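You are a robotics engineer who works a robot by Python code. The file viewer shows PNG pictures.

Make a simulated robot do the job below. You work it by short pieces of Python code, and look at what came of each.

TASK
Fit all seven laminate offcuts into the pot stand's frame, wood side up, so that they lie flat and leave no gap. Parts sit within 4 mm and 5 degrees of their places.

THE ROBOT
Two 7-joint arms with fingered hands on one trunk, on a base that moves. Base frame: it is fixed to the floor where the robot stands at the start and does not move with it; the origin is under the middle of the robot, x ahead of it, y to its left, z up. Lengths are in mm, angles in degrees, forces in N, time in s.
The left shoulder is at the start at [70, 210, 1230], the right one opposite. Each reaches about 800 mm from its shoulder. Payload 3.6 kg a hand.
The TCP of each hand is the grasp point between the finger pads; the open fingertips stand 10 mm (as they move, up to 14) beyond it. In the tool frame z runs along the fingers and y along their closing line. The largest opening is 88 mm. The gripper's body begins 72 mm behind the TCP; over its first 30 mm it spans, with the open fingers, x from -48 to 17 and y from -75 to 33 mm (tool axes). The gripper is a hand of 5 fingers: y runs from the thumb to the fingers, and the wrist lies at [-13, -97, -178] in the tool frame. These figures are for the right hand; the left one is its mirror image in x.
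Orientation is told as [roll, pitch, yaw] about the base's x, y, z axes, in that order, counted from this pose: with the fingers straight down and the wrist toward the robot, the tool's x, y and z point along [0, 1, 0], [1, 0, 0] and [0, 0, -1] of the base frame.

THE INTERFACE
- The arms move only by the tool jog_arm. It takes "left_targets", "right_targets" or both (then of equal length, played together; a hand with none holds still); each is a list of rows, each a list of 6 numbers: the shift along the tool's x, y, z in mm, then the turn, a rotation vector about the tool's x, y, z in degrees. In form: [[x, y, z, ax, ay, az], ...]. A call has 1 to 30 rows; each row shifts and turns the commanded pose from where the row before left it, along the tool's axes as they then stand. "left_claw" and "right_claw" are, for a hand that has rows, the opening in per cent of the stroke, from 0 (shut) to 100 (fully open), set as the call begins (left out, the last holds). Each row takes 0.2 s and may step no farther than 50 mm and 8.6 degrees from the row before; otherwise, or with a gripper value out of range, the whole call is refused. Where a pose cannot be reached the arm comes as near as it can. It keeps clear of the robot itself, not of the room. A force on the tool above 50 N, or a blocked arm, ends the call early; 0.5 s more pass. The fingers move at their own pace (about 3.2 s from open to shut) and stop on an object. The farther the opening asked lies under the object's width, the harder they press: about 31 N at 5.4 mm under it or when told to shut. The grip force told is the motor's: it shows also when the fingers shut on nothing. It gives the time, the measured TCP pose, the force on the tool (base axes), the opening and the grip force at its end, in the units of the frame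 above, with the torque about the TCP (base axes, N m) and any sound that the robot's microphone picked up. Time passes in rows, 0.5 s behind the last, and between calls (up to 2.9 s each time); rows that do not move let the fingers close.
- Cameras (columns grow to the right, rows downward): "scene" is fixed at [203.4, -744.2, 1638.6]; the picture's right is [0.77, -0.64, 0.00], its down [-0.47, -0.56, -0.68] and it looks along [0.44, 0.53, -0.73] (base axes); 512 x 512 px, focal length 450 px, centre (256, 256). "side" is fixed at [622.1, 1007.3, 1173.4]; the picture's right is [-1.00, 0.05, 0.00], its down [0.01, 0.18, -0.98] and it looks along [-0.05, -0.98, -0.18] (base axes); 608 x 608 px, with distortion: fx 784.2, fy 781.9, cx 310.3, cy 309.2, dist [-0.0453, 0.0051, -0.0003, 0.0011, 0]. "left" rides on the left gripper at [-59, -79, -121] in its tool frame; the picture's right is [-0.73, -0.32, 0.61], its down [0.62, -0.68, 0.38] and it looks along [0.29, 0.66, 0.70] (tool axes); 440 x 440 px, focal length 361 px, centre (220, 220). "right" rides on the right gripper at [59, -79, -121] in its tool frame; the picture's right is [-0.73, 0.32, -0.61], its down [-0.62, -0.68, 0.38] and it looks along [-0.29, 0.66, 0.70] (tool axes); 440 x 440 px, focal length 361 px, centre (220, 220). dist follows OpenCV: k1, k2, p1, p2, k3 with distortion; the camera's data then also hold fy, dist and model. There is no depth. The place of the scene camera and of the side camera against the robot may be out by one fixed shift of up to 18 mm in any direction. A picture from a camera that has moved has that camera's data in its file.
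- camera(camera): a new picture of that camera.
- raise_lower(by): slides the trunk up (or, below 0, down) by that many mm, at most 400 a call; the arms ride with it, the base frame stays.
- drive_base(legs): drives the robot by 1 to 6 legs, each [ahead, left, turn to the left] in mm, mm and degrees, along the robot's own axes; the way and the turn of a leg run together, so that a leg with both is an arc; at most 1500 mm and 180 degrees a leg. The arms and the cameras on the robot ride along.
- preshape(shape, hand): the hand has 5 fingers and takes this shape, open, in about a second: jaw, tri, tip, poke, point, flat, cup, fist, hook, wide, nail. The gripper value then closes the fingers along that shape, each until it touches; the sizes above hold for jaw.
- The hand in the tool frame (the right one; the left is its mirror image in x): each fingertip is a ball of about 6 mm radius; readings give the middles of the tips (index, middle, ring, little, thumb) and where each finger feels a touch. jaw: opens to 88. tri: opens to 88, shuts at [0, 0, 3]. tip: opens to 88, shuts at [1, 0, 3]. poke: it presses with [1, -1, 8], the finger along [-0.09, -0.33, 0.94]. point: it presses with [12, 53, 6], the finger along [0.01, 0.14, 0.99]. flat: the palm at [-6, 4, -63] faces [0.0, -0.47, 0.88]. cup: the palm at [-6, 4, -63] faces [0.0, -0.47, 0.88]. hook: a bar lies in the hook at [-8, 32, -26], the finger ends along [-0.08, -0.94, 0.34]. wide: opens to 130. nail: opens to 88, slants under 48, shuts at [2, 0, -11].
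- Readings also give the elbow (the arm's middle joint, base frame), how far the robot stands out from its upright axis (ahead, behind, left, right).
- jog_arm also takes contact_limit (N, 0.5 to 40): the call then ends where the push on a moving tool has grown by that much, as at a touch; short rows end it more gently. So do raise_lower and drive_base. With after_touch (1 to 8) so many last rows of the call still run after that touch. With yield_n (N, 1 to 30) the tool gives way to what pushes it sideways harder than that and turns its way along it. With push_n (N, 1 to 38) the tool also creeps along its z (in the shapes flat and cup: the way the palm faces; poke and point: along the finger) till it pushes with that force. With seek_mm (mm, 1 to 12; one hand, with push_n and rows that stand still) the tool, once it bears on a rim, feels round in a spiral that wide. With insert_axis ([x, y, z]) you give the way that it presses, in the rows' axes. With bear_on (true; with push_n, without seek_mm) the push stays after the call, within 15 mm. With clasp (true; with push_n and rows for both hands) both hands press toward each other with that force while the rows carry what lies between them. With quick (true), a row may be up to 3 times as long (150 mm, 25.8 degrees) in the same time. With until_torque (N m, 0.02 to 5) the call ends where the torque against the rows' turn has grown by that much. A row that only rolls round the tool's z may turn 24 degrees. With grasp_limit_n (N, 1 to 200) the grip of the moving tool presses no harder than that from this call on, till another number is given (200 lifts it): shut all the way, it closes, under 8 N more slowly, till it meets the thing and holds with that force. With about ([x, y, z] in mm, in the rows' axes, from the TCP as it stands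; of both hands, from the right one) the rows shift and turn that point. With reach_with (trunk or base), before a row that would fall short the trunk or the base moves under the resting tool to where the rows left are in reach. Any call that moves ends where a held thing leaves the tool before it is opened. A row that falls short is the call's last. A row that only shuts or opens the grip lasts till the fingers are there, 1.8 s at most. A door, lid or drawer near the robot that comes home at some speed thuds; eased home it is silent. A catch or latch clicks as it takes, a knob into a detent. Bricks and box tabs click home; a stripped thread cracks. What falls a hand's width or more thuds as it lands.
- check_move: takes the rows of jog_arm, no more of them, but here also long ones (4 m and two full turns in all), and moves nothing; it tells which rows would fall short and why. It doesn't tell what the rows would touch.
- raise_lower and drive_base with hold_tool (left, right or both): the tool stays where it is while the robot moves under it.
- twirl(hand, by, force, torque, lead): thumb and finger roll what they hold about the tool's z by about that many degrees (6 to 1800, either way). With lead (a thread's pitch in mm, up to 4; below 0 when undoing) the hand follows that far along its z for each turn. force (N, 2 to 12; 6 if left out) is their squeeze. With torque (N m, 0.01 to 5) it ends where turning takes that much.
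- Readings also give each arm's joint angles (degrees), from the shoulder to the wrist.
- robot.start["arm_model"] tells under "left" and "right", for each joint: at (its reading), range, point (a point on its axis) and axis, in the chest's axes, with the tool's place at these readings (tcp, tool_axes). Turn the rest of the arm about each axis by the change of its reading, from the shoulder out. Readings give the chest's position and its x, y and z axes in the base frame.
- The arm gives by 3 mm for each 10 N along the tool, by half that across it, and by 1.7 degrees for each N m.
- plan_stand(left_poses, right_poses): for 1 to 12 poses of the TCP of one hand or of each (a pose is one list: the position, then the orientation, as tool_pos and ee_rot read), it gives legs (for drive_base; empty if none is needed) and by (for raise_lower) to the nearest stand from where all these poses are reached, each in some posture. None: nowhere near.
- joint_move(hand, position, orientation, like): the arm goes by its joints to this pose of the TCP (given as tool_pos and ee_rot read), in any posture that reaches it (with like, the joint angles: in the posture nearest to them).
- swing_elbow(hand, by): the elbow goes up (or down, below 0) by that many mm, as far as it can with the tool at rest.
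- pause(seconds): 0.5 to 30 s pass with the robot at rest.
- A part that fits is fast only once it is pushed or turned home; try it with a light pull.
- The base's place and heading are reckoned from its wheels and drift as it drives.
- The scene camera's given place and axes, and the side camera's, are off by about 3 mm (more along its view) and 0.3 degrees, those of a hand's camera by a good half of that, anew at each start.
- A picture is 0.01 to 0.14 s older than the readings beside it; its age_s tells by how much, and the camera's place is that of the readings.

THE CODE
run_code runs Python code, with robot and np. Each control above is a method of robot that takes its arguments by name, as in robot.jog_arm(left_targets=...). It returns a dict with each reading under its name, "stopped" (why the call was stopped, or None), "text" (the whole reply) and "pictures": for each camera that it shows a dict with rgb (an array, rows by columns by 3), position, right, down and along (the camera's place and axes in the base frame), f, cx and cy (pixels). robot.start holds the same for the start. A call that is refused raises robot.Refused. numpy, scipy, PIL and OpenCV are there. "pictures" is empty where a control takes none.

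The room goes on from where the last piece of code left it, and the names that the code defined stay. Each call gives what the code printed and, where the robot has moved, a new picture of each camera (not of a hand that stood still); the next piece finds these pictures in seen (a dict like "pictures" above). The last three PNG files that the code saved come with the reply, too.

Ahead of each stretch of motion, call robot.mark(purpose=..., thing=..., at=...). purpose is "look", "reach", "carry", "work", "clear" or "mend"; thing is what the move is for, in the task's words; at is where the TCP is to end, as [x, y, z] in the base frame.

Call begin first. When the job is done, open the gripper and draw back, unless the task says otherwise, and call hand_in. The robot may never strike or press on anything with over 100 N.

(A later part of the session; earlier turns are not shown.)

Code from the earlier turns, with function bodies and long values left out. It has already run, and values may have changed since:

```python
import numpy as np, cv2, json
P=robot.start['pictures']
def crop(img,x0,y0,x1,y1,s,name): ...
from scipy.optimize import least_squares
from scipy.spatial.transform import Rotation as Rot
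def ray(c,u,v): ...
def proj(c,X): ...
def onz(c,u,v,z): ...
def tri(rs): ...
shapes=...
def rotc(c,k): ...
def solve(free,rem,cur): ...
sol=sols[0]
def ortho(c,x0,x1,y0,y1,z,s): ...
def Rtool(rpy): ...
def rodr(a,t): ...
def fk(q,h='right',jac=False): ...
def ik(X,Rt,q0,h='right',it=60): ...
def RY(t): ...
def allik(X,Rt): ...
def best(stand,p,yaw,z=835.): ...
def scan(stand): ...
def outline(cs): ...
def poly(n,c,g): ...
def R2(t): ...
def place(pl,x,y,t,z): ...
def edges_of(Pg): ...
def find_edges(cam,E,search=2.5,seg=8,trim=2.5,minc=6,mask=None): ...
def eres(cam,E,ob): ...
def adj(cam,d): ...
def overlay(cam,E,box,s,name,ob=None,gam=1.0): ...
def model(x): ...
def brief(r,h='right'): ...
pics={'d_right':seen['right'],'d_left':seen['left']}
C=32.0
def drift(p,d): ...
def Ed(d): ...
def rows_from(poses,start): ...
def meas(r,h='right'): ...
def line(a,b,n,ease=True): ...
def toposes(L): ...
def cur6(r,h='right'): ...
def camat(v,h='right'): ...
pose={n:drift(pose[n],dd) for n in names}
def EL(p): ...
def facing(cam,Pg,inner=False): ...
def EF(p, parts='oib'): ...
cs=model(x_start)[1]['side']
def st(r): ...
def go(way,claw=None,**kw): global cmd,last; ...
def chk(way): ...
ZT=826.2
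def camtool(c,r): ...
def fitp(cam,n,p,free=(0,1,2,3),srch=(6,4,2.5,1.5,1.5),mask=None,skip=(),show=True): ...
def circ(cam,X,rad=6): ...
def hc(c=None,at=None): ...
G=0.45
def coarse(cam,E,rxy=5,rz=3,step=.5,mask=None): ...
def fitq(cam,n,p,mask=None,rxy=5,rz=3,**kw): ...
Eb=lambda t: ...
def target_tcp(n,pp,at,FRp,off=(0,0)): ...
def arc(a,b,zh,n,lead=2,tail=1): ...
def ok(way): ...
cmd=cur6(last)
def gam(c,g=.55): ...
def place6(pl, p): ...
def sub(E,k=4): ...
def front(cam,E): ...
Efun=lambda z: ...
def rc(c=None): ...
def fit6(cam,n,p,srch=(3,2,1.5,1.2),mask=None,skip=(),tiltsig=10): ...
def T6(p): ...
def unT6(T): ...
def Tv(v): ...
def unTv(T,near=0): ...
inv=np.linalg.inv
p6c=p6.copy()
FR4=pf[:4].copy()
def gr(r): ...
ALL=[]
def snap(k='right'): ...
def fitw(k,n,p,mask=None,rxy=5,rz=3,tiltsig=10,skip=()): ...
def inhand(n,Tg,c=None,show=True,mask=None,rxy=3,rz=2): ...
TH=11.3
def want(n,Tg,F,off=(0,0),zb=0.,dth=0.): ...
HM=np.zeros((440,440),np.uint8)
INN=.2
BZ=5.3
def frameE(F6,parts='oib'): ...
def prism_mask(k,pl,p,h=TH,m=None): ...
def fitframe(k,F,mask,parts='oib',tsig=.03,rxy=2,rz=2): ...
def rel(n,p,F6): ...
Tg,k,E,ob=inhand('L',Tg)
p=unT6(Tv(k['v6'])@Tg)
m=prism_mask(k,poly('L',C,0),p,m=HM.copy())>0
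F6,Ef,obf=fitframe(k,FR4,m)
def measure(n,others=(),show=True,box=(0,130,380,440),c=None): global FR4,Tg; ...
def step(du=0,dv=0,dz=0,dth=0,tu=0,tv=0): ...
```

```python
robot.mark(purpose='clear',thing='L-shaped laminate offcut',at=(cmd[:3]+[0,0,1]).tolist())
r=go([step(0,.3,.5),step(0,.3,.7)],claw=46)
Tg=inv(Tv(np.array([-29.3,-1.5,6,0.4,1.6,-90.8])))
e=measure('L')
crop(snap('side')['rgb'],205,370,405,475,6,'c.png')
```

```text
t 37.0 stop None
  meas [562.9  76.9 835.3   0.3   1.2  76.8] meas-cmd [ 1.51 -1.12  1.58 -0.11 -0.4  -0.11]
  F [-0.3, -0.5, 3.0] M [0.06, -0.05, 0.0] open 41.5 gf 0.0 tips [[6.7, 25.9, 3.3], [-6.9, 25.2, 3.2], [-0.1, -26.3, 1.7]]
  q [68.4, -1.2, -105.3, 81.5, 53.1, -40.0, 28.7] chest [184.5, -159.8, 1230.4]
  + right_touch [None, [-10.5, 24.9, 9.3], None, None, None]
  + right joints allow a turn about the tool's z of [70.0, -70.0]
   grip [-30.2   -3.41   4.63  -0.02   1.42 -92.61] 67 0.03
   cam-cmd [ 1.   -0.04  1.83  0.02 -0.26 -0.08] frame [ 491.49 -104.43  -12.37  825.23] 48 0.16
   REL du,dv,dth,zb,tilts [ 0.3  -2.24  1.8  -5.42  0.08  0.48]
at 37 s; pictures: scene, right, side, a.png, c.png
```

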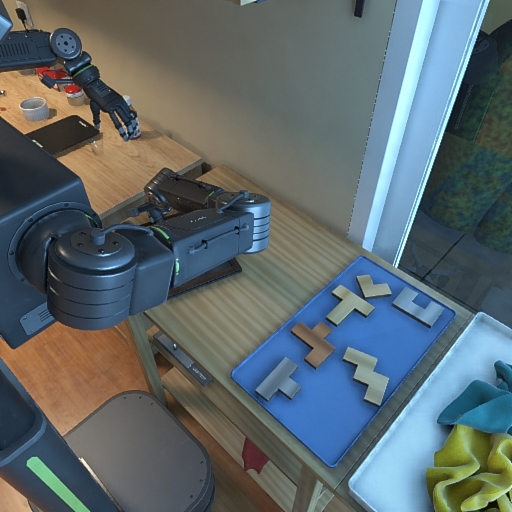

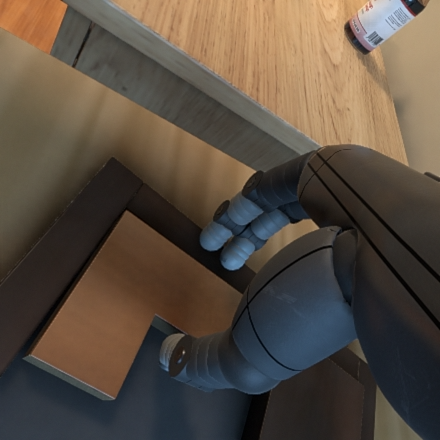

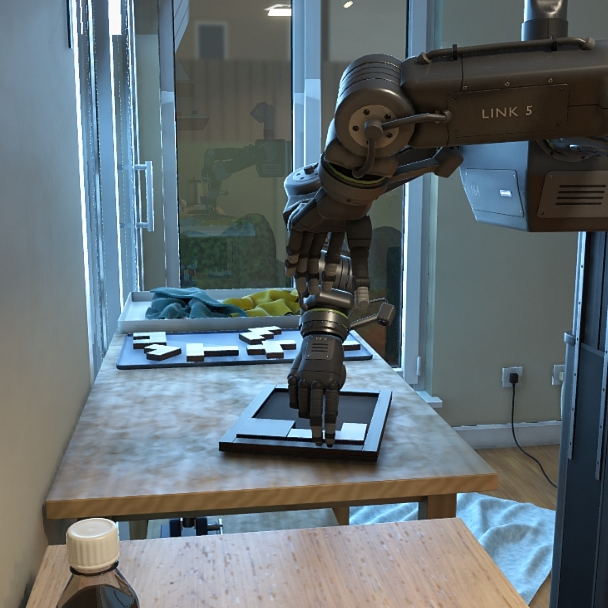

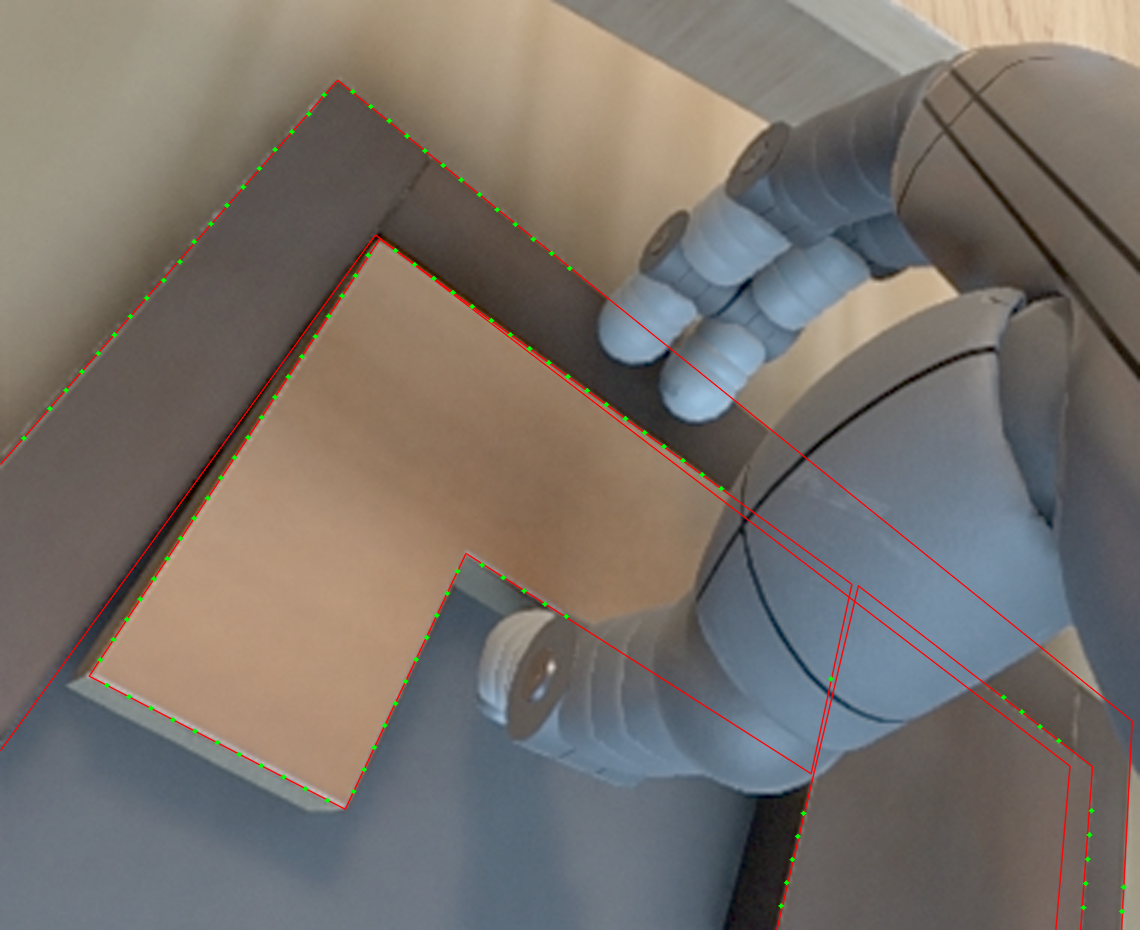

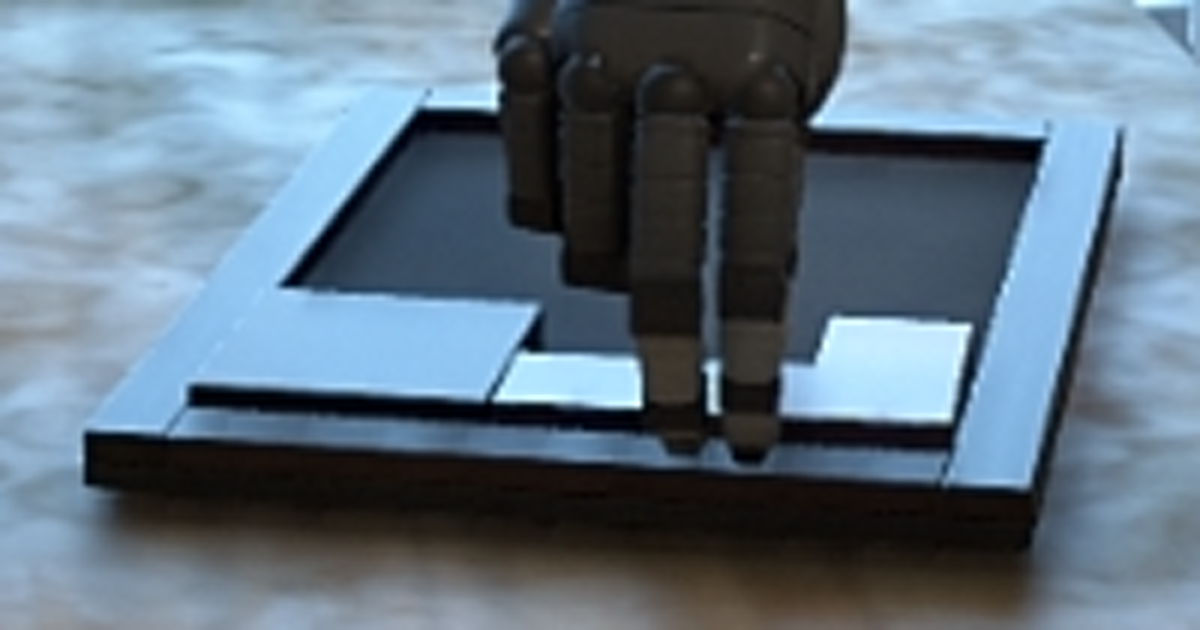

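```python
def inframe(X,F=None):
    F=FR4 if F is None else F
    return np.r_[R2(-F[2])@(X[:2]-F[:2]),X[2]-F[3]]
k=rc();th=np.array([0.2,-26.7,3.0])
now=inframe(k['tcp']+k['Rt']@th);print(now)
a=step(0,0,-1,0,6,0)
sh=inframe(a[:3]+Rtool(a[3:])@th)-inframe(cmd[:3]+Rtool(cmd[3:])@th)
d=np.array([20.4,171.9])-(now+sh)[:2];print(sh,d)
way=[step(d[0]*.15,0,-.3,0,3.5,0),step(d[0]*.45,d[1]*.25,-1,0,6,0),step(d[0]*.7,d[1]*.6,-1,0,6,0),step(d[0]*.9,d[1]*.85,-1,0,6,0),step(d[0],d[1],-1,0,6,0)]
robot.mark(purpose='work',thing='L-shaped laminate offcut',at=way[-1][:3].tolist())
r=go(way)
k=rc();kk,an,_=sol['L'];Tg=inv(Tv(k['v6']))@T6([*(FR4[:2]+R2(FR4[2])@(np.array(an)*C)),FR4[2]+180,FR4[3]+5.7,0,0])
e=measure('L')
```

```text
[ 29.58 166.6    7.94]
[-0.    0.38 -3.79] [-9.18  4.92]
t 38.5 stop None
  meas [554.1  84.5 832.8   0.6  -4.3  76.9] meas-cmd [ 0.62 -0.29  0.08  0.11  0.1  -0.01]
  F [1.1, -0.7, 0.8] M [-0.03, -0.01, 0.03] open 41.4 gf 0.1 tips [[6.7, 25.9, 3.3], [-6.2, 26.7, 2.6], [-0.3, -28.2, 1.4]]
  q [64.8, 0.9, -103.8, 84.3, 43.8, -36.9, 33.0] chest [184.8, -159.7, 1230.3]
  + right_touch [None, None, None, None, [2.1, -26.0, 1.5]]
  + right joints allow a turn about the tool's z of [60.0, -10.0]
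   grip [-20.71  -7.     2.42   0.48  -4.19 -90.53] 69 0.04
   cam-cmd [-0.05 -0.41  0.91  0.13  0.17 -0.06] frame [ 491.31 -104.28  -12.47  824.8 ] 50 0.31
   REL du,dv,dth,zb,tilts [-0.84 -1.39 -0.14 -4.88  0.03  0.19]
at 39 s; pictures: scene, right, side, a.png
```

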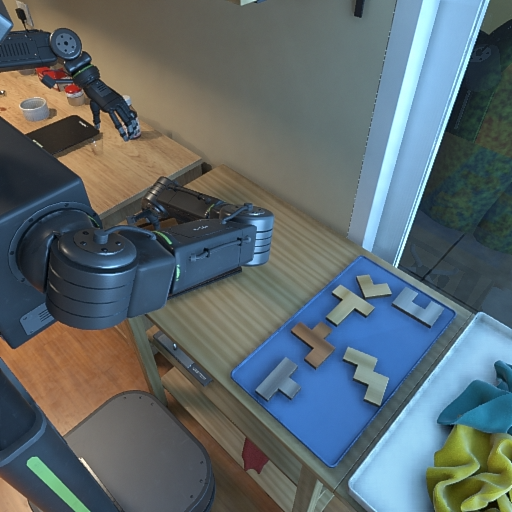

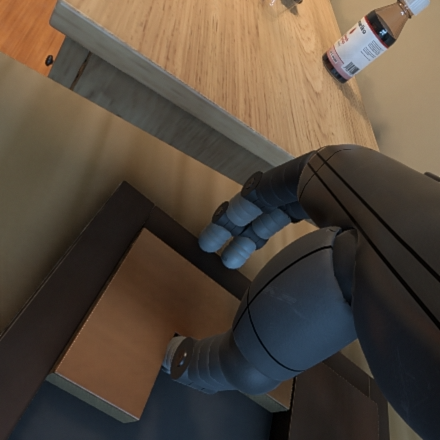

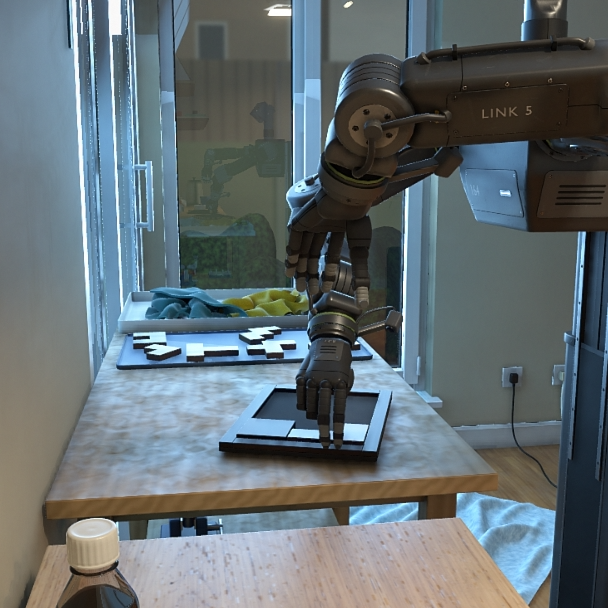

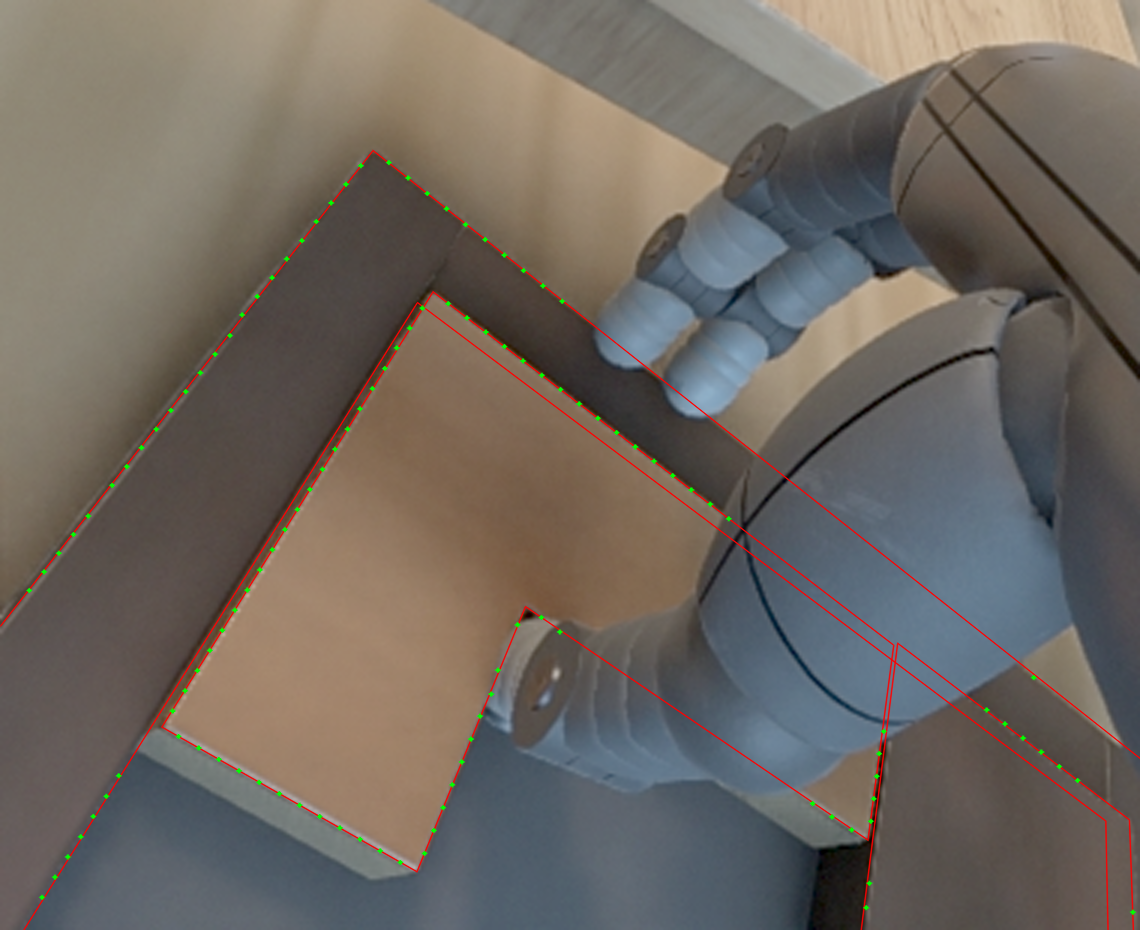

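```python
r=go([step(.2,1.3,0),step(.3,2.6,0)])
e=measure('L',show=False)
rp=[c for kk,c in ALL if kk=='right'];print(len(rp))
use=[(pics['L_drop'],p6c)]
for c,gv in zip(rp[-8:],[None]*8): pass
cands={-1:Tg,-2:inv(Tv(np.array([-20.71,-7,2.42,.48,-4.19,-90.53]))),-4:inv(Tv(np.array([-30.2,-3.41,4.63,0,1.42,-92.61]))),-7:inv(Tv(np.array([-29.31,-2.52,1.45,.46,1.68,-90.86]))),-8:inv(Tv(np.array([-29.31,-2.52,1.45,.46,1.68,-90.86]))),0:inv(Tv(np.array([-29.31,-2.52,1.45,.46,1.68,-90.86])))}
D=[]
for c,p in use:D.append([rc(c),p])
for i,T in cands.items():
    k=rc(rp[i]);D.append([k,unT6(Tv(k['v6'])@T)])
def frameE2(F6,q):
    return np.concatenate([sub(edges_of(place6(poly('R',C,-q[0]),F6))),sub(edges_of(place6(poly('R',C,-q[1]),F6))),edges_of(place6(poly('B',C,q[2]),F6)+[0,0,q[3]]),sub(edges_of(place6(poly('R',C,-q[0]),F6)))-[0,0,q[4]]])
for d_ in D:
    k,p=d_;m=prism_mask(k,poly('L',C,0),p,m=HM.copy())>0;F6=fitframe(k,FR4,m)[0]
    fc=np.repeat(facing(k,place6(poly('R',C,-18),F6))>0,4)
    kf=front(k,frameE2(F6,[18,0,.5,6,11]))&np.r_[~fc,np.zeros(8,bool),np.ones(8,bool),np.ones(4,bool),fc]
    kf[16+8:16+10]=False
    d_+=[m,F6,kf,gam(k)]
z=np.r_[18,0,.5,6,11,np.concatenate([d_[3] for d_ in D])]
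for s in(2.5,2,1.5,1.2):
    obs_=[find_edges(d_[5],frameE2(z[5+6*i:11+6*i],z)[d_[4]],s,minc=3,mask=d_[2]) for i,d_ in enumerate(D)]
    f=lambda z:np.r_[np.concatenate([np.r_[eres(d_[0],frameE2(z[5+6*i:11+6*i],z)[d_[4]],obs_[i]),z[9+6*i:11+6*i]/.15*.3] for i,d_ in enumerate(D)]),(z[4]-11)*.3]
    z=least_squares(f,z,loss='soft_l1',f_scale=.3).x;print(z[:5],np.median(np.abs(f(z))))
print(z[5:].reshape(-1,6))
for i,d_ in enumerate(D):
    E=frameE2(z[5+6*i:11+6*i],z)[d_[4]];rs_=eres(d_[0],E,obs_[i]);ids=np.where(d_[4])[0][obs_[i][:,0].astype(int)]
    print(rel('L',d_[1],z[5+6*i:11+6*i]),{int(j):round(float(np.median(rs_[ids==j])),2) for j in np.unique(ids)})
i=6;overlay(D[i][5],frameE2(z[5+6*i:11+6*i],z)[D[i][4]],(0,110,380,440),3,'a.png',obs_[i])
```

```text
t 39.3 stop None
  meas [555.6  87.2 833.    0.6  -4.3  76.9] meas-cmd [ 1.27 -0.06  0.28  0.11  0.1  -0.01]
  F [0.3, -1.2, 0.1] M [-0.01, 0.01, 0.01] open 41.8 gf 0.1 tips [[6.7, 25.9, 3.3], [-6.8, 26.0, 2.3], [0.0, -27.6, 2.5]]
  q [64.9, 0.5, -103.8, 83.5, 44.4, -36.7, 32.6] chest [184.7, -159.9, 1230.3]
  + right_touch [None, None, None, None, [2.2, -24.9, 3.2]]
  + right joints allow a turn about the tool's z of [60.0, -10.0]
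   grip [-21.32  -8.15   2.48   0.48  -4.14 -90.5 ] 70 0.05
   cam-cmd [ 0.54 -0.72  1.31  0.18  0.14  0.  ] frame [ 491.63 -104.16  -12.45  825.23] 50 0.3
   REL du,dv,dth,zb,tilts [-0.73 -0.29 -0.12 -4.94  0.13  0.21]
13
[17.25 -0.2   0.31  5.17 10.47] 0.150031941016616
[17.12 -0.23  0.4   5.15  9.84] 0.16153887451296864
[17.06 -0.27  0.4   5.12  9.24] 0.14910328439325227
[17.   -0.33  0.39  5.05  8.33] 0.1318209560336761
[[ 490.9  -105.11  -12.46  825.1     0.47    0.04]
 [ 490.2  -104.64  -12.57  827.34   -0.03    0.13]
 [ 489.91 -104.4   -12.68  825.73    0.12   -0.06]
 [ 490.17 -104.68  -12.47  825.73    0.38    0.07]
 [ 490.64 -104.76  -12.73  826.05    0.03   -0.16]
 [ 490.04 -105.46  -12.49  827.1     0.38    0.07]
 [ 489.62 -103.67  -12.56  825.39    0.05   -0.13]]
[  9.32 -14.56   2.4   -5.06  -0.19  -7.93] {7: 0.04, 8: -0.13, 10: 0.15, 11: 0.14, 12: -0.02, 26: -0.3, 27: -0.19, 28: -0.05, 29: 0.55, 33: -0.06, 34: 0.19, 35: -0.05}
[ 0.19  0.53 -0.   -6.84  0.19  0.06] {8: 0.04, 11: 0.0, 29: -0.1, 34: -0.01, 35: 0.1, 48: 0.02, 49: 0.22}
[-0.18 -0.86  0.07 -6.23 -0.09  0.17] {8: -0.13, 11: 0.04, 29: 0.19, 34: 0.0, 35: -0.22, 48: -0.22, 49: -0.43}
[ 1.22 -1.63  1.89 -7.06 -0.27  0.29] {7: 0.11, 11: 0.05, 12: -0.05, 13: -0.2, 29: 0.07, 33: 0.06, 34: -0.12, 35: 0.07}
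[ 0.57 -1.79  0.44  0.71  0.12  0.14] {7: 0.08, 11: 0.0, 12: -0.04, 13: -0.2, 29: 0.39, 33: 0.0, 34: -0.03, 35: 0.02}
[ 0.72 -0.57 -0.28  2.53 -0.04 -0.14] {7: 0.13, 11: -0.0, 12: -0.03, 13: -0.16, 33: 0.01, 34: -0.11, 35: 0.08}
[  9.46 -17.67   3.13  -1.74   1.88  -7.78] {7: -0.07, 10: -0.13, 11: 0.2, 27: -0.47, 28: -0.05, 29: 0.43, 32: -0.17, 33: 0.05, 35: -0.03, 48: 0.02, 49: -0.18}
at 39 s; pictures: scene, side, a.png
```

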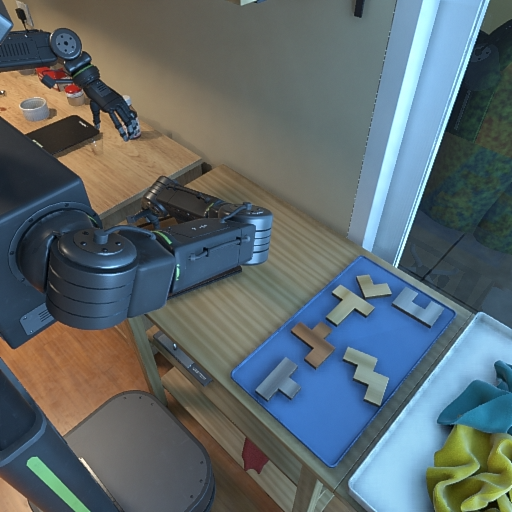

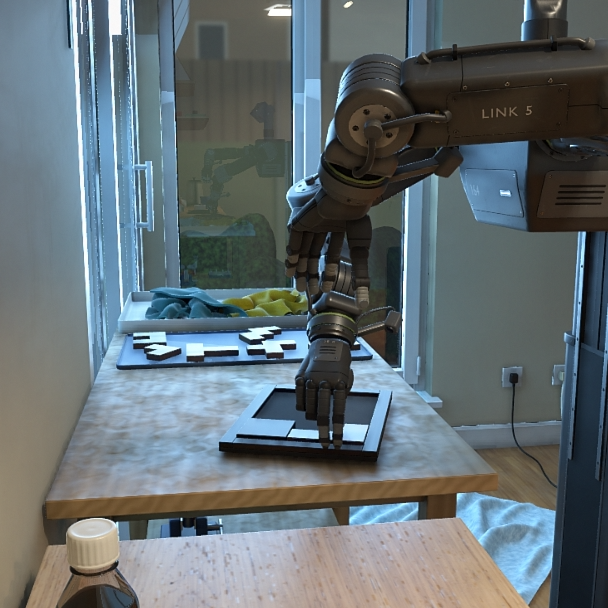

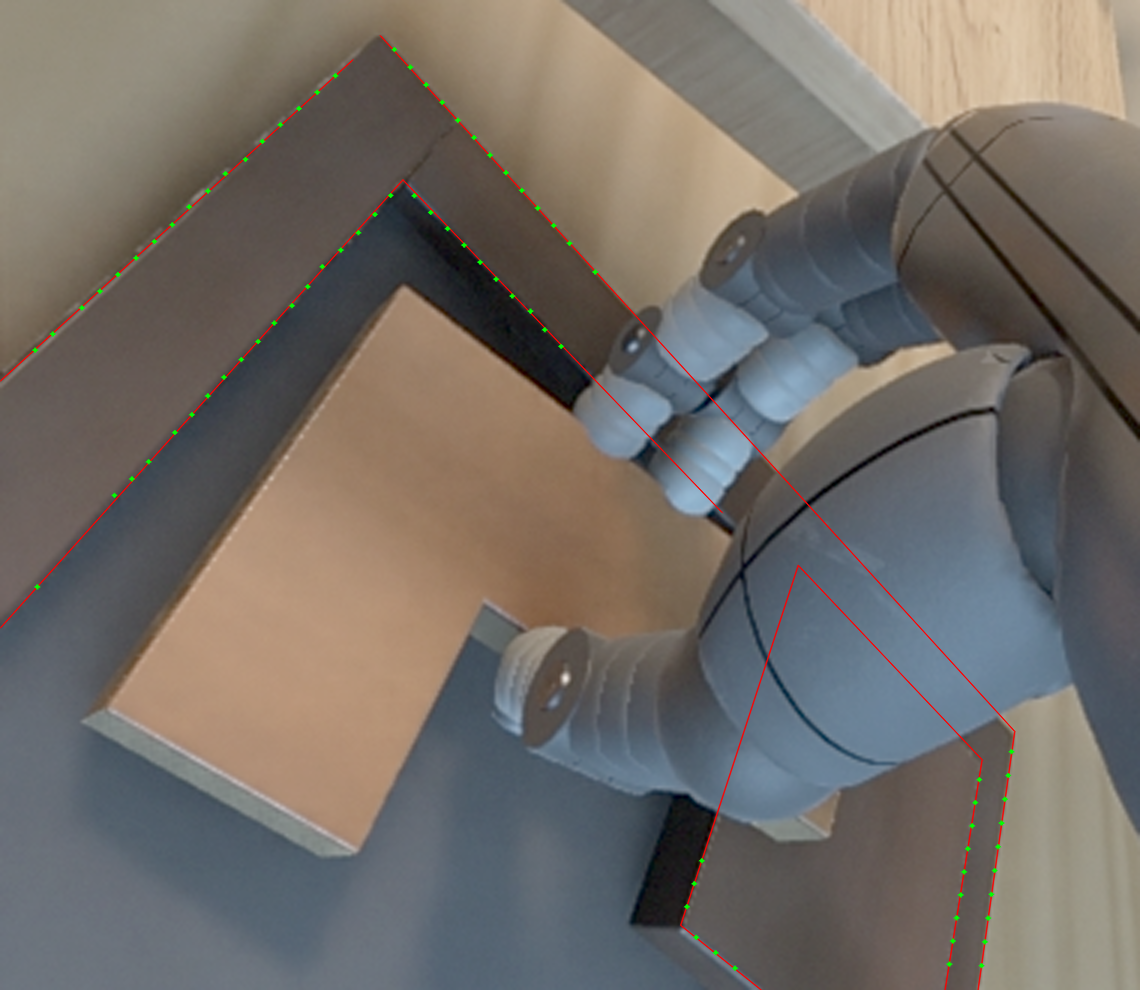

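```python
cl=snap('left');cs_=snap('side')
crop(gam(cl,.7)['rgb'],225,110,425,260,6,'b.png')
def edge_off(cam,F,A,B,z,search=1.5,minc=4):
    """offset (mm, toward left normal) of the edge A->B given in frame coords at height z over rim"""
    A=np.array(A,float);B=np.array(B,float);d=(B-A)/np.linalg.norm(B-A);n=np.array([-d[1],d[0]])
    Ef=lambda o:place(np.array([A+n*o[0],B+n*o[0]]),*F[:3],F[3]+z)[None]
    o=[0.]
    for s in(search,1.):
        ob=find_edges(cam,Ef(o),s,minc=minc,trim=1,seg=5)
        if not len(ob):return None
        o=least_squares(lambda o:eres(cam,Ef(o),ob),o,loss='soft_l1',f_scale=.2).x
    return round(float(o[0]),2),len(ob)
csd=dict(cs);csd['rgb']=cs_['rgb'];Fs=np.array([494.23,-104.83,-12.6,823.54])
print('side: block',edge_off(csd,Fs,(84,207.55),(140,207.55),5),'L',edge_off(csd,Fs,(50,207.55),(76,207.55),5),edge_off(csd,Fs,(-13,207.55),(3,207.55),5))
crop(cs_['rgb'],205,400,405,475,7,'c.png')
print(np.abs(cs_['rgb'][440:465,215:385].astype(int)-P['side']['rgb'][440:465,215:385]).mean())
for cam in(cs,csd):print([edge_off(cam,Fs,*a,0) for a in [((-30,226),(158,226)),((162,-30),(162,220)),((-34,-30),(-34,220))]])
```

```text
side: block (0.18, 8) L (0.51, 4) (0.24, 2)
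30.273960784313726
[(-0.15, 30), (-0.13, 14), (-0.07, 12)]
[(-0.14, 30), (-0.04, 14), (-0.06, 12)]
at 39 s; pictures: b.png, c.png
```

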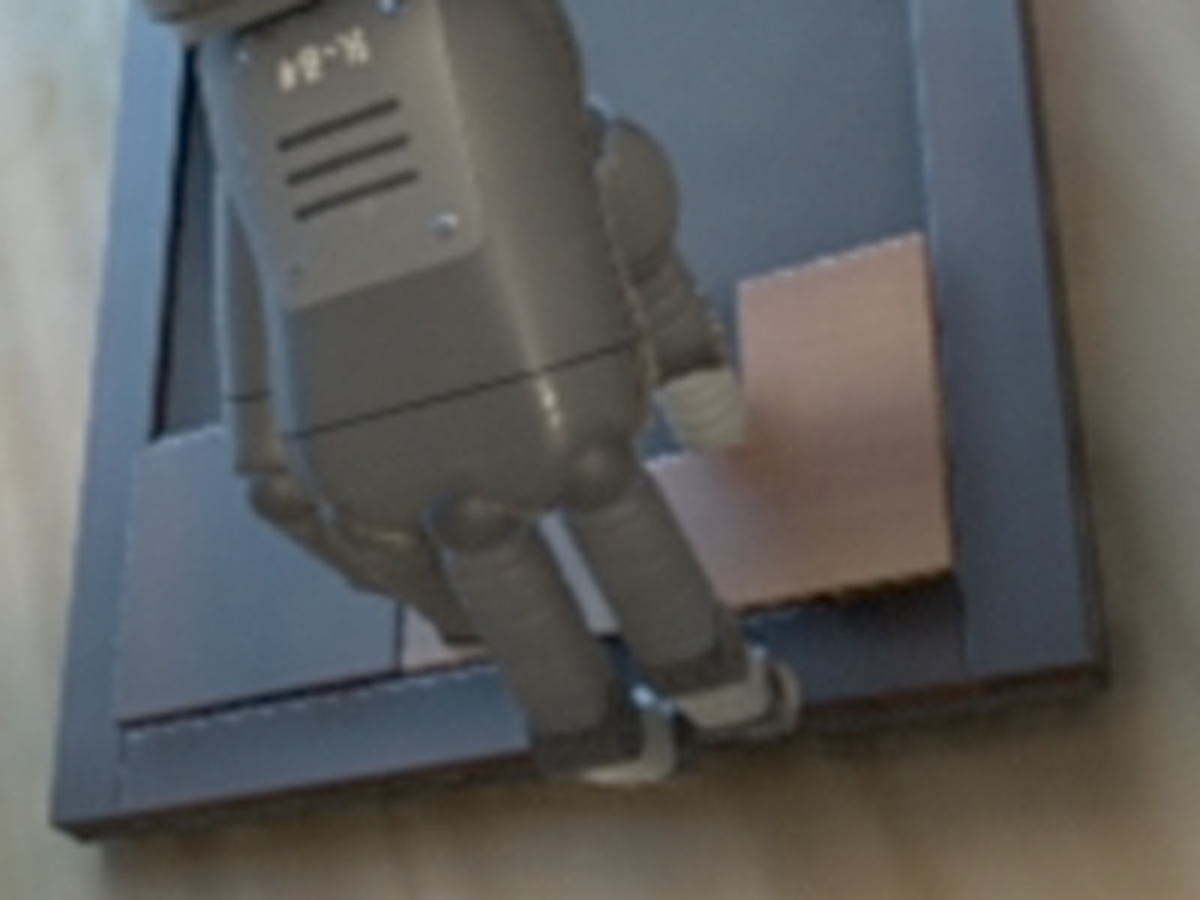

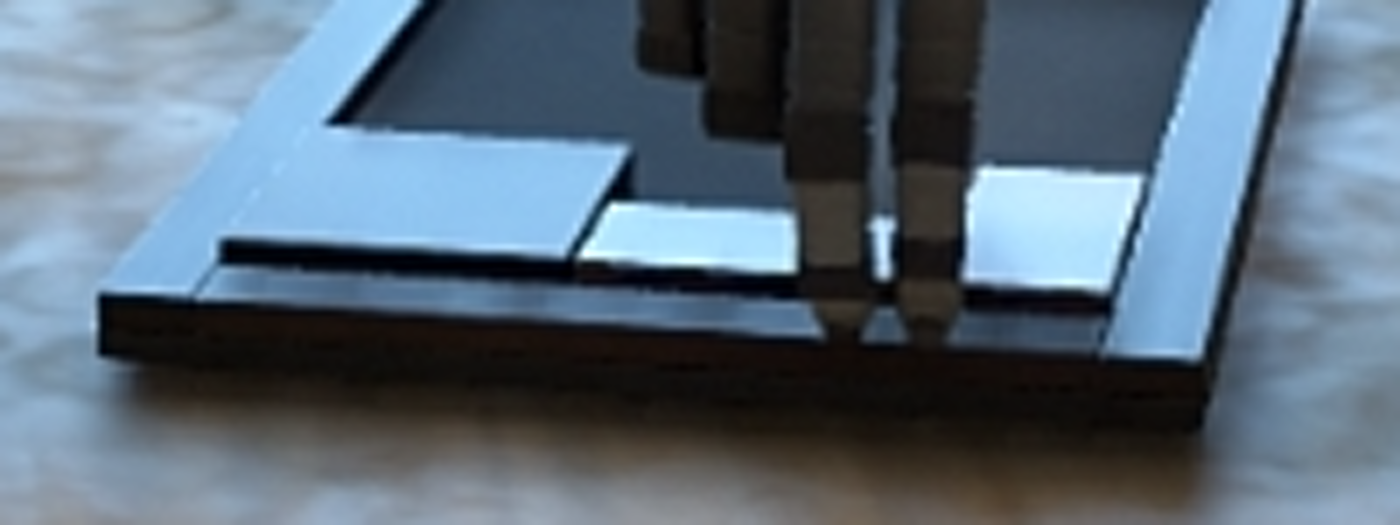

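```python
GR={'W':np.array([16,-3,0.3,0,0,0.])}
def p6of(n): return np.r_[pose[n],ZT,0,0]
ZT=826.5
tgt=unTv(T6(p6of('W'))@Tv(GR['W']+[0,0,20,0,0,0]),0);print(tgt)
stand=(185,-161,1229.5,7.1)
print(best(stand,(535,17),167.4),best(stand,(535,17),167.4,860))
a=step(2,-3,0.3);b=step(3,-5,10,0,-2,0)
way=[a,b]+arc(b,tgt,890,22,lead=0,tail=1)
pl_=unTv(T6([*(FR4[:2]+R2(FR4[2])@[32,128]),FR4[2]+180,FR4[3]+8,0,0])@Tv(GR['W']),160);print(pl_)
ok([b]+line(b+[0,0,40,0,0,0],tgt,4,False)+line(tgt,pl_+[0,0,20,0,0,0],20,False)+[pl_])
if ok(way):
    robot.mark(purpose='reach',thing='W-shaped laminate offcut',at=(tgt[:3]-[0,0,20]).tolist())
    r=go(way,claw=82)
    k=rc();p,E,ob=fitw(k,'W',p6of('W'),tiltsig=.3);print(p,p6of('W'),k['v6']-cmd,'\ngrip',unTv(inv(T6(p))@Tv(k['v6'])))
    overlay(k,E,(0,130,380,440),3,'a.png',ob)
```

```text
[ 665.4  -539.75  846.8     0.      0.     23.63]
(np.float64(11.824199586171721), array([  75.17,  -11.18, -115.23,   55.99,  129.78,  -69.14, -106.48]), array([ 350.13, -123.34,  -87.11])) (np.float64(12.338011617033269), array([  80.56,  -10.66, -117.67,   60.43,  135.11,  -67.63, -105.6 ]), array([ 357.78, -126.54,  -61.43]))
[535.51  20.31 833.53   0.     0.   167.55]
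every row is in reach
every row is in reach
t 45.3 stop None
  meas [ 664.9 -538.9  847.8    0.1   -0.2   23.5] meas-cmd [-0.5   0.85  1.    0.1  -0.2  -0.13]
  F [0.5, -0.4, 0.2] M [0.0, 0.01, -0.04] open 70.0 gf 0.0 tips [[7.3, 42.2, 2.9], [-6.0, 42.6, 2.9], [0.7, -43.2, 2.0]]
  q [66.4, 85.7, -104.3, 99.6, 79.4, -15.7, 1.9] chest [183.9, -163.9, 1230.7]
  + right joints allow a turn about the tool's z of [0.0, 0.0]
[ 650.09 -544.61   23.71  827.38    0.1    -0.03] [ 649.54 -543.41   23.63  826.5     0.      0.  ] [ 0.17  0.4   0.84  0.32 -0.19 -0.11] 
grip [16.32 -1.39 20.24  0.25 -0.13 -0.19]
at 45 s; pictures: scene, right, side, a.png
```

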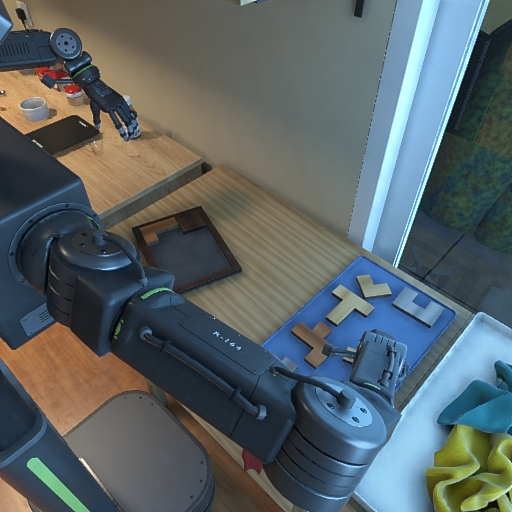

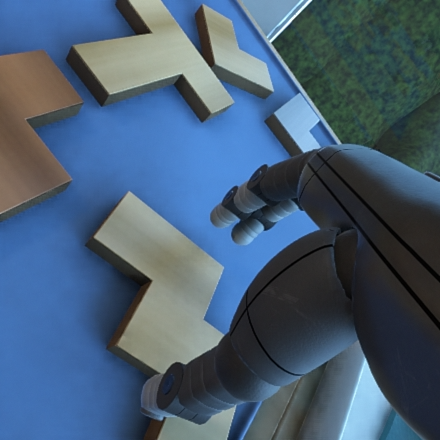

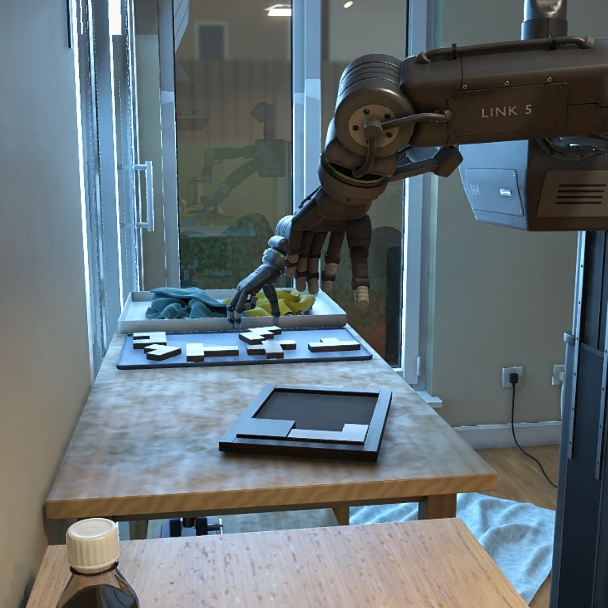

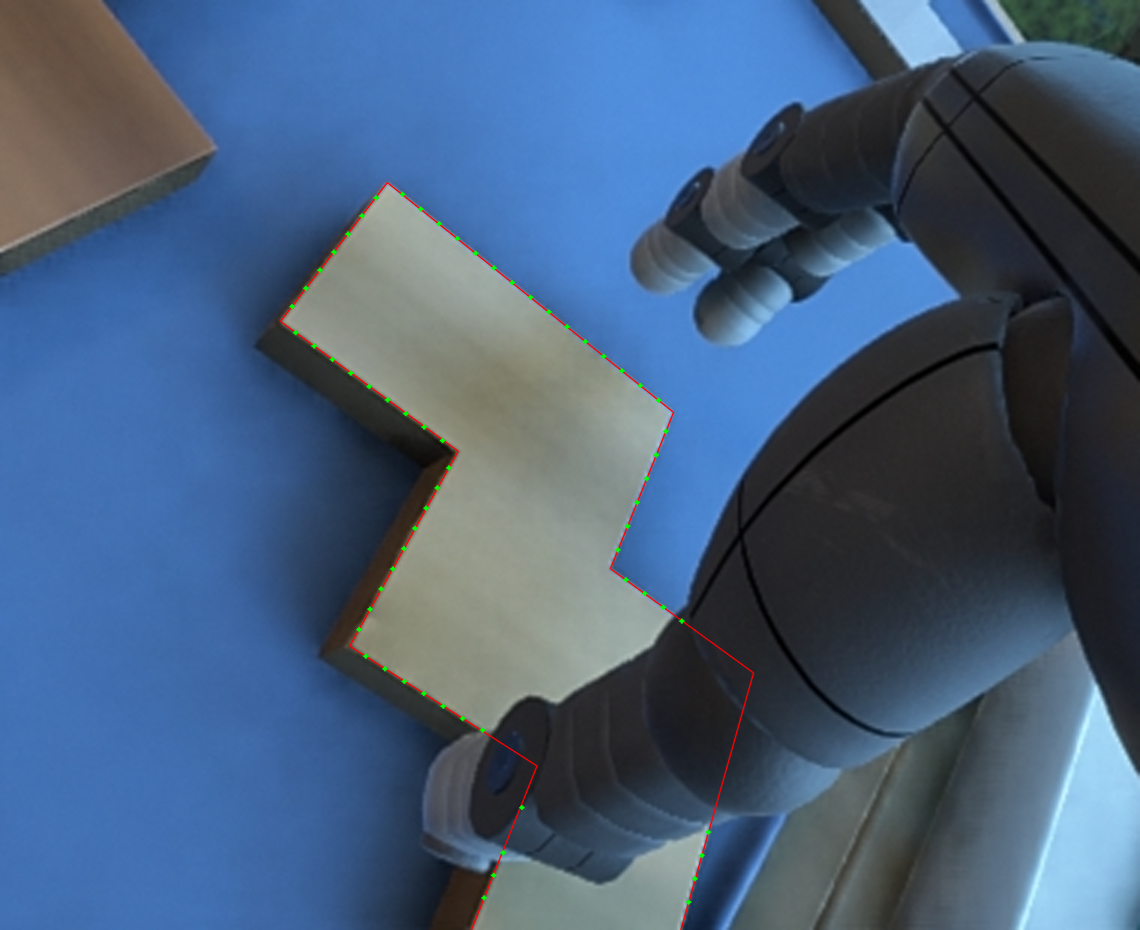

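```python
def relmove(Tnow,Twant): return unTv(Tv(cmd)@inv(Tnow)@Twant,cmd[5])
def pick(n,p,k,force=10):
    global Tg
    tgt=relmove(Tv(k['v6']),T6(np.r_[p[:4],0,0])@Tv(GR[n]))
    r=go(line(cmd,tgt,5),contact_limit=4)
    if r['stopped']: return False
    Tg,k,E,ob=inhand(n,inv(Tv(GR[n])))
    r=go([cmd],claw=0,grasp_limit_n=force)
    Tg,k,E,ob=inhand(n,Tg)
    t=r.get('right_touch');return t is not None and all(t[i] is not None for i in(0,1,4))
GR['W']=np.array([17.5,-2.5,0.2,0,0,0.])
def carry_path(a,b,zh,n,nu=6):
    a=np.array(a,float);b=np.array(b,float);out=[];e=lambda t:.4*t+.6*(3*t*t-2*t**3)
    ramp=max(3,n//8);w=np.minimum(1,np.minimum(np.clip(np.arange(1,n+1)-2,0,None),np.arange(n,0,-1))/ramp);s=np.cumsum(w)/w.sum()
    for i in range(1,n+1):
        v=a+(b-a)*s[i-1];v[2]=zh+(a[2]-zh)*(1-e(min(1,i/nu)))+(b[2]-zh)*(1-e(min(1,(n-i)/nu)));out.append(v)
    return out
FR4=np.array([491.5,-104.5,-12.5,825.2])
if pick('W',p,k):
    c0=cmd.copy();cmd_=cmd[5];cmd[5]=160;hov=want('W',Tg,FR4,(0,-2),11);cmd[5]=cmd_;print(hov)
    path=carry_path(cmd,hov,862,75)
    robot.mark(purpose='carry',thing='W-shaped laminate offcut',at=(hov[:3]-[0,0,13]).tolist())
    r=go(path[:25]);Tg,k,E,ob=inhand('W',Tg)
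    overlay(k,E,(0,130,380,440),3,'a.png',ob)
```

```text
t 46.8 stop None
  meas [ 666.4 -540.6  826.8   -0.3    0.    23.5] meas-cmd [-0.53 -0.21  0.06  0.02 -0.2  -0.31]
  F [0.8, -0.6, 0.5] M [-0.01, -0.02, 0.01] open 70.0 gf 0.1 tips [[7.3, 42.2, 2.9], [-6.0, 42.6, 2.9], [0.7, -43.2, 2.0]]
  q [64.1, 83.2, -105.1, 96.9, 75.8, -13.1, 5.0] chest [183.9, -163.9, 1230.7]
  + right joints allow a turn about the tool's z of [0.0, 0.0]
   grip [16.73 -2.04 -0.2  -0.26  0.3  -0.14] 64 0.06
t 48.3 stop None
  meas [ 666.6 -540.6  826.8   -0.3    0.    23.5] meas-cmd [-0.33 -0.21  0.06  0.02 -0.2  -0.31]
  F [0.3, 0.9, -0.2] M [-0.01, 0.03, 0.01] open 56.5 gf 10.4 tips [[7.0, 35.9, 2.8], [-7.8, 35.5, 2.9], [0.3, -35.0, 1.8]]
  q [64.1, 83.1, -105.1, 96.8, 75.7, -13.1, 5.1] chest [183.9, -163.9, 1230.7]
  + right_mean force [-0.03, -0.04, 0.01]
  + right_touch [[7.3, 32.3, 3.2], [-6.7, 31.9, 3.0], None, None, [-1.4, -30.9, 1.5]]
  + right joints allow a turn about the tool's z of [0.0, 0.0]
   grip [16.13 -2.32 -0.29 -0.36  0.17 -0.07] 65 0.1
[534.77  17.34 847.21  -0.36   0.17 167.43]
t 53.9 stop None
  meas [ 629.6 -376.8  863.    -0.3    0.2   65.8] meas-cmd [1.3  0.56 1.   0.03 0.01 0.01]
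  F [-0.2, -1.1, 0.2] M [0.01, 0.01, 0.01] open 56.5 gf 9.7 tips [[8.3, 35.3, 3.3], [-7.8, 35.5, 2.9], [0.3, -35.0, 1.8]]
  q [72.4, 75.1, -106.4, 111.1, 94.4, -27.1, -34.5] chest [184.2, -163.5, 1230.3]
  + right_touch [[8.0, 31.6, 3.3], [-6.1, 32.0, 3.7], None, None, [-0.5, -30.7, 2.1]]
  + right joints allow a turn about the tool's z of [0.0, -170.0]
   grip [16.38 -2.41  0.04 -0.31  0.49 -0.57] 62 0.13
at 54 s; pictures: scene, right, side, a.png
```

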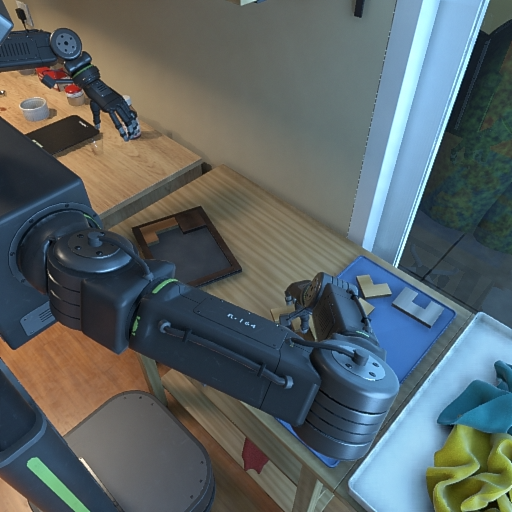

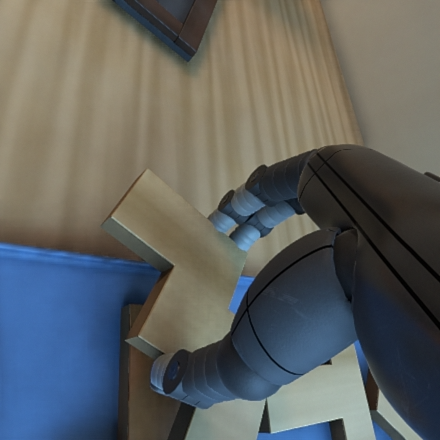

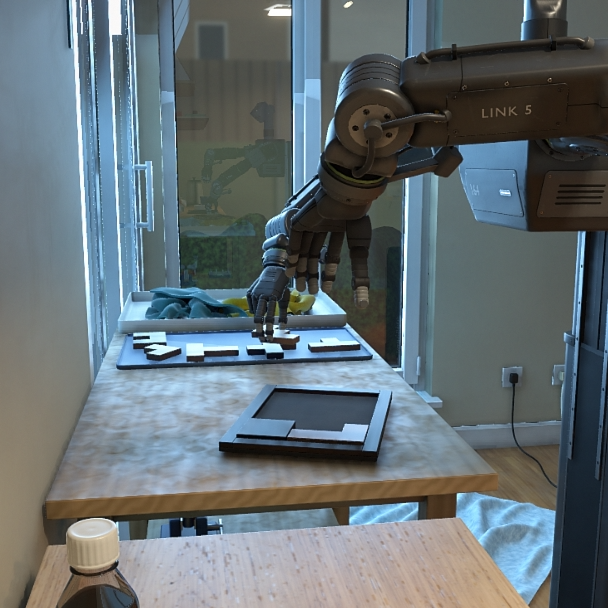

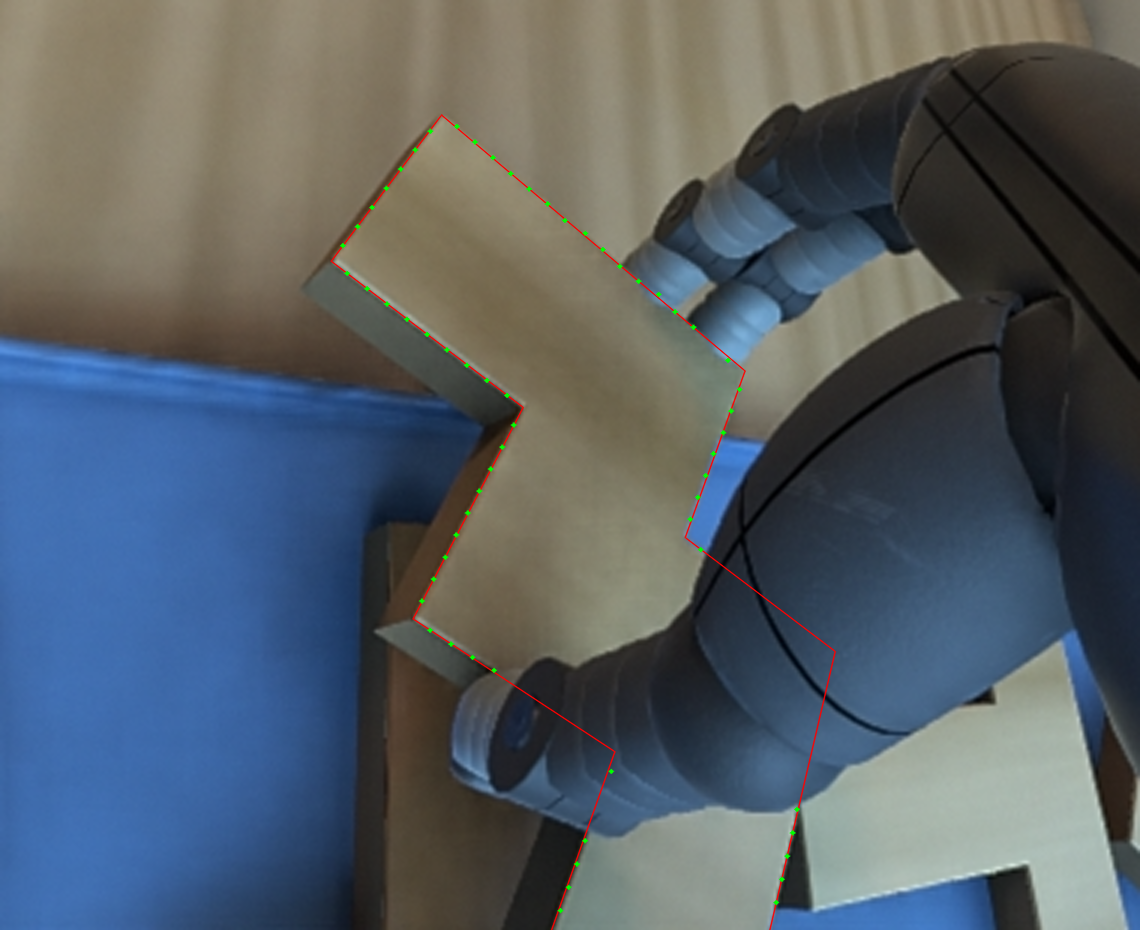

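```python
if ok(path[25:50]):
    r=go(path[25:50]);Tg,k,E,ob=inhand('W',Tg)
    overlay(k,E,(0,0,440,440),2,'b.png',ob)
    if not r['stopped'] and unTv(inv(Tg))[2]<1.0 and ok(path[50:]):
        r=go(path[50:]);Tg,k,E,ob=inhand('W',Tg)
        Ef=frameE(np.r_[FR4,0,0]);Ef=Ef[front(k,Ef)]
        overlay(gam(k),np.r_[E,Ef],(0,80,400,440),3,'a.png',ob)
```

```text
every row is in reach
t 60.4 stop None
  meas [ 578.7 -163.2  862.9   -0.2    0.3  121. ] meas-cmd [ 1.24 -0.35  0.9   0.15  0.12 -0.03]
  F [0.7, -0.8, -0.2] M [-0.04, 0.03, -0.02] open 56.5 gf 9.7 tips [[8.3, 35.3, 3.3], [-7.8, 35.5, 2.9], [0.3, -35.0, 1.8]]
  q [74.5, 37.5, -104.8, 101.9, 106.6, -46.9, -63.7] chest [184.6, -162.1, 1228.9]
  + right_touch [[8.1, 31.6, 2.6], [-7.0, 32.0, 3.4], None, None, [0.7, -31.3, 1.5]]
  + right joints allow a turn about the tool's z of [100.0, -150.0]
   grip [16.43 -2.58  0.03 -0.44  0.89 -0.29] 59 0.15
every row is in reach
t 65.8 stop None
  meas [535.7  18.3 847.1  -0.3   0.5 167.4] meas-cmd [ 0.93  0.96 -0.11  0.06  0.33 -0.03]
  F [0.5, 1.0, -0.2] M [0.0, 0.02, 0.03] open 56.5 gf 10.0 tips [[6.5, 36.2, 2.5], [-7.8, 35.5, 2.9], [0.3, -35.0, 1.8]]
  q [69.5, -7.9, -101.2, 59.4, 113.8, -75.3, -99.8] chest [185.6, -160.1, 1229.8]
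  + right_touch [[6.6, 32.1, 2.9], [-7.5, 31.8, 2.9], None, None, [-0.1, -30.2, 1.7]]
  + right joints allow a turn about the tool's z of [60.0, -20.0]
   grip [16.49 -2.44 -0.14 -0.61  0.51  0.19] 63 0.16
at 66 s; pictures: scene, right, side, b.png, a.png
```

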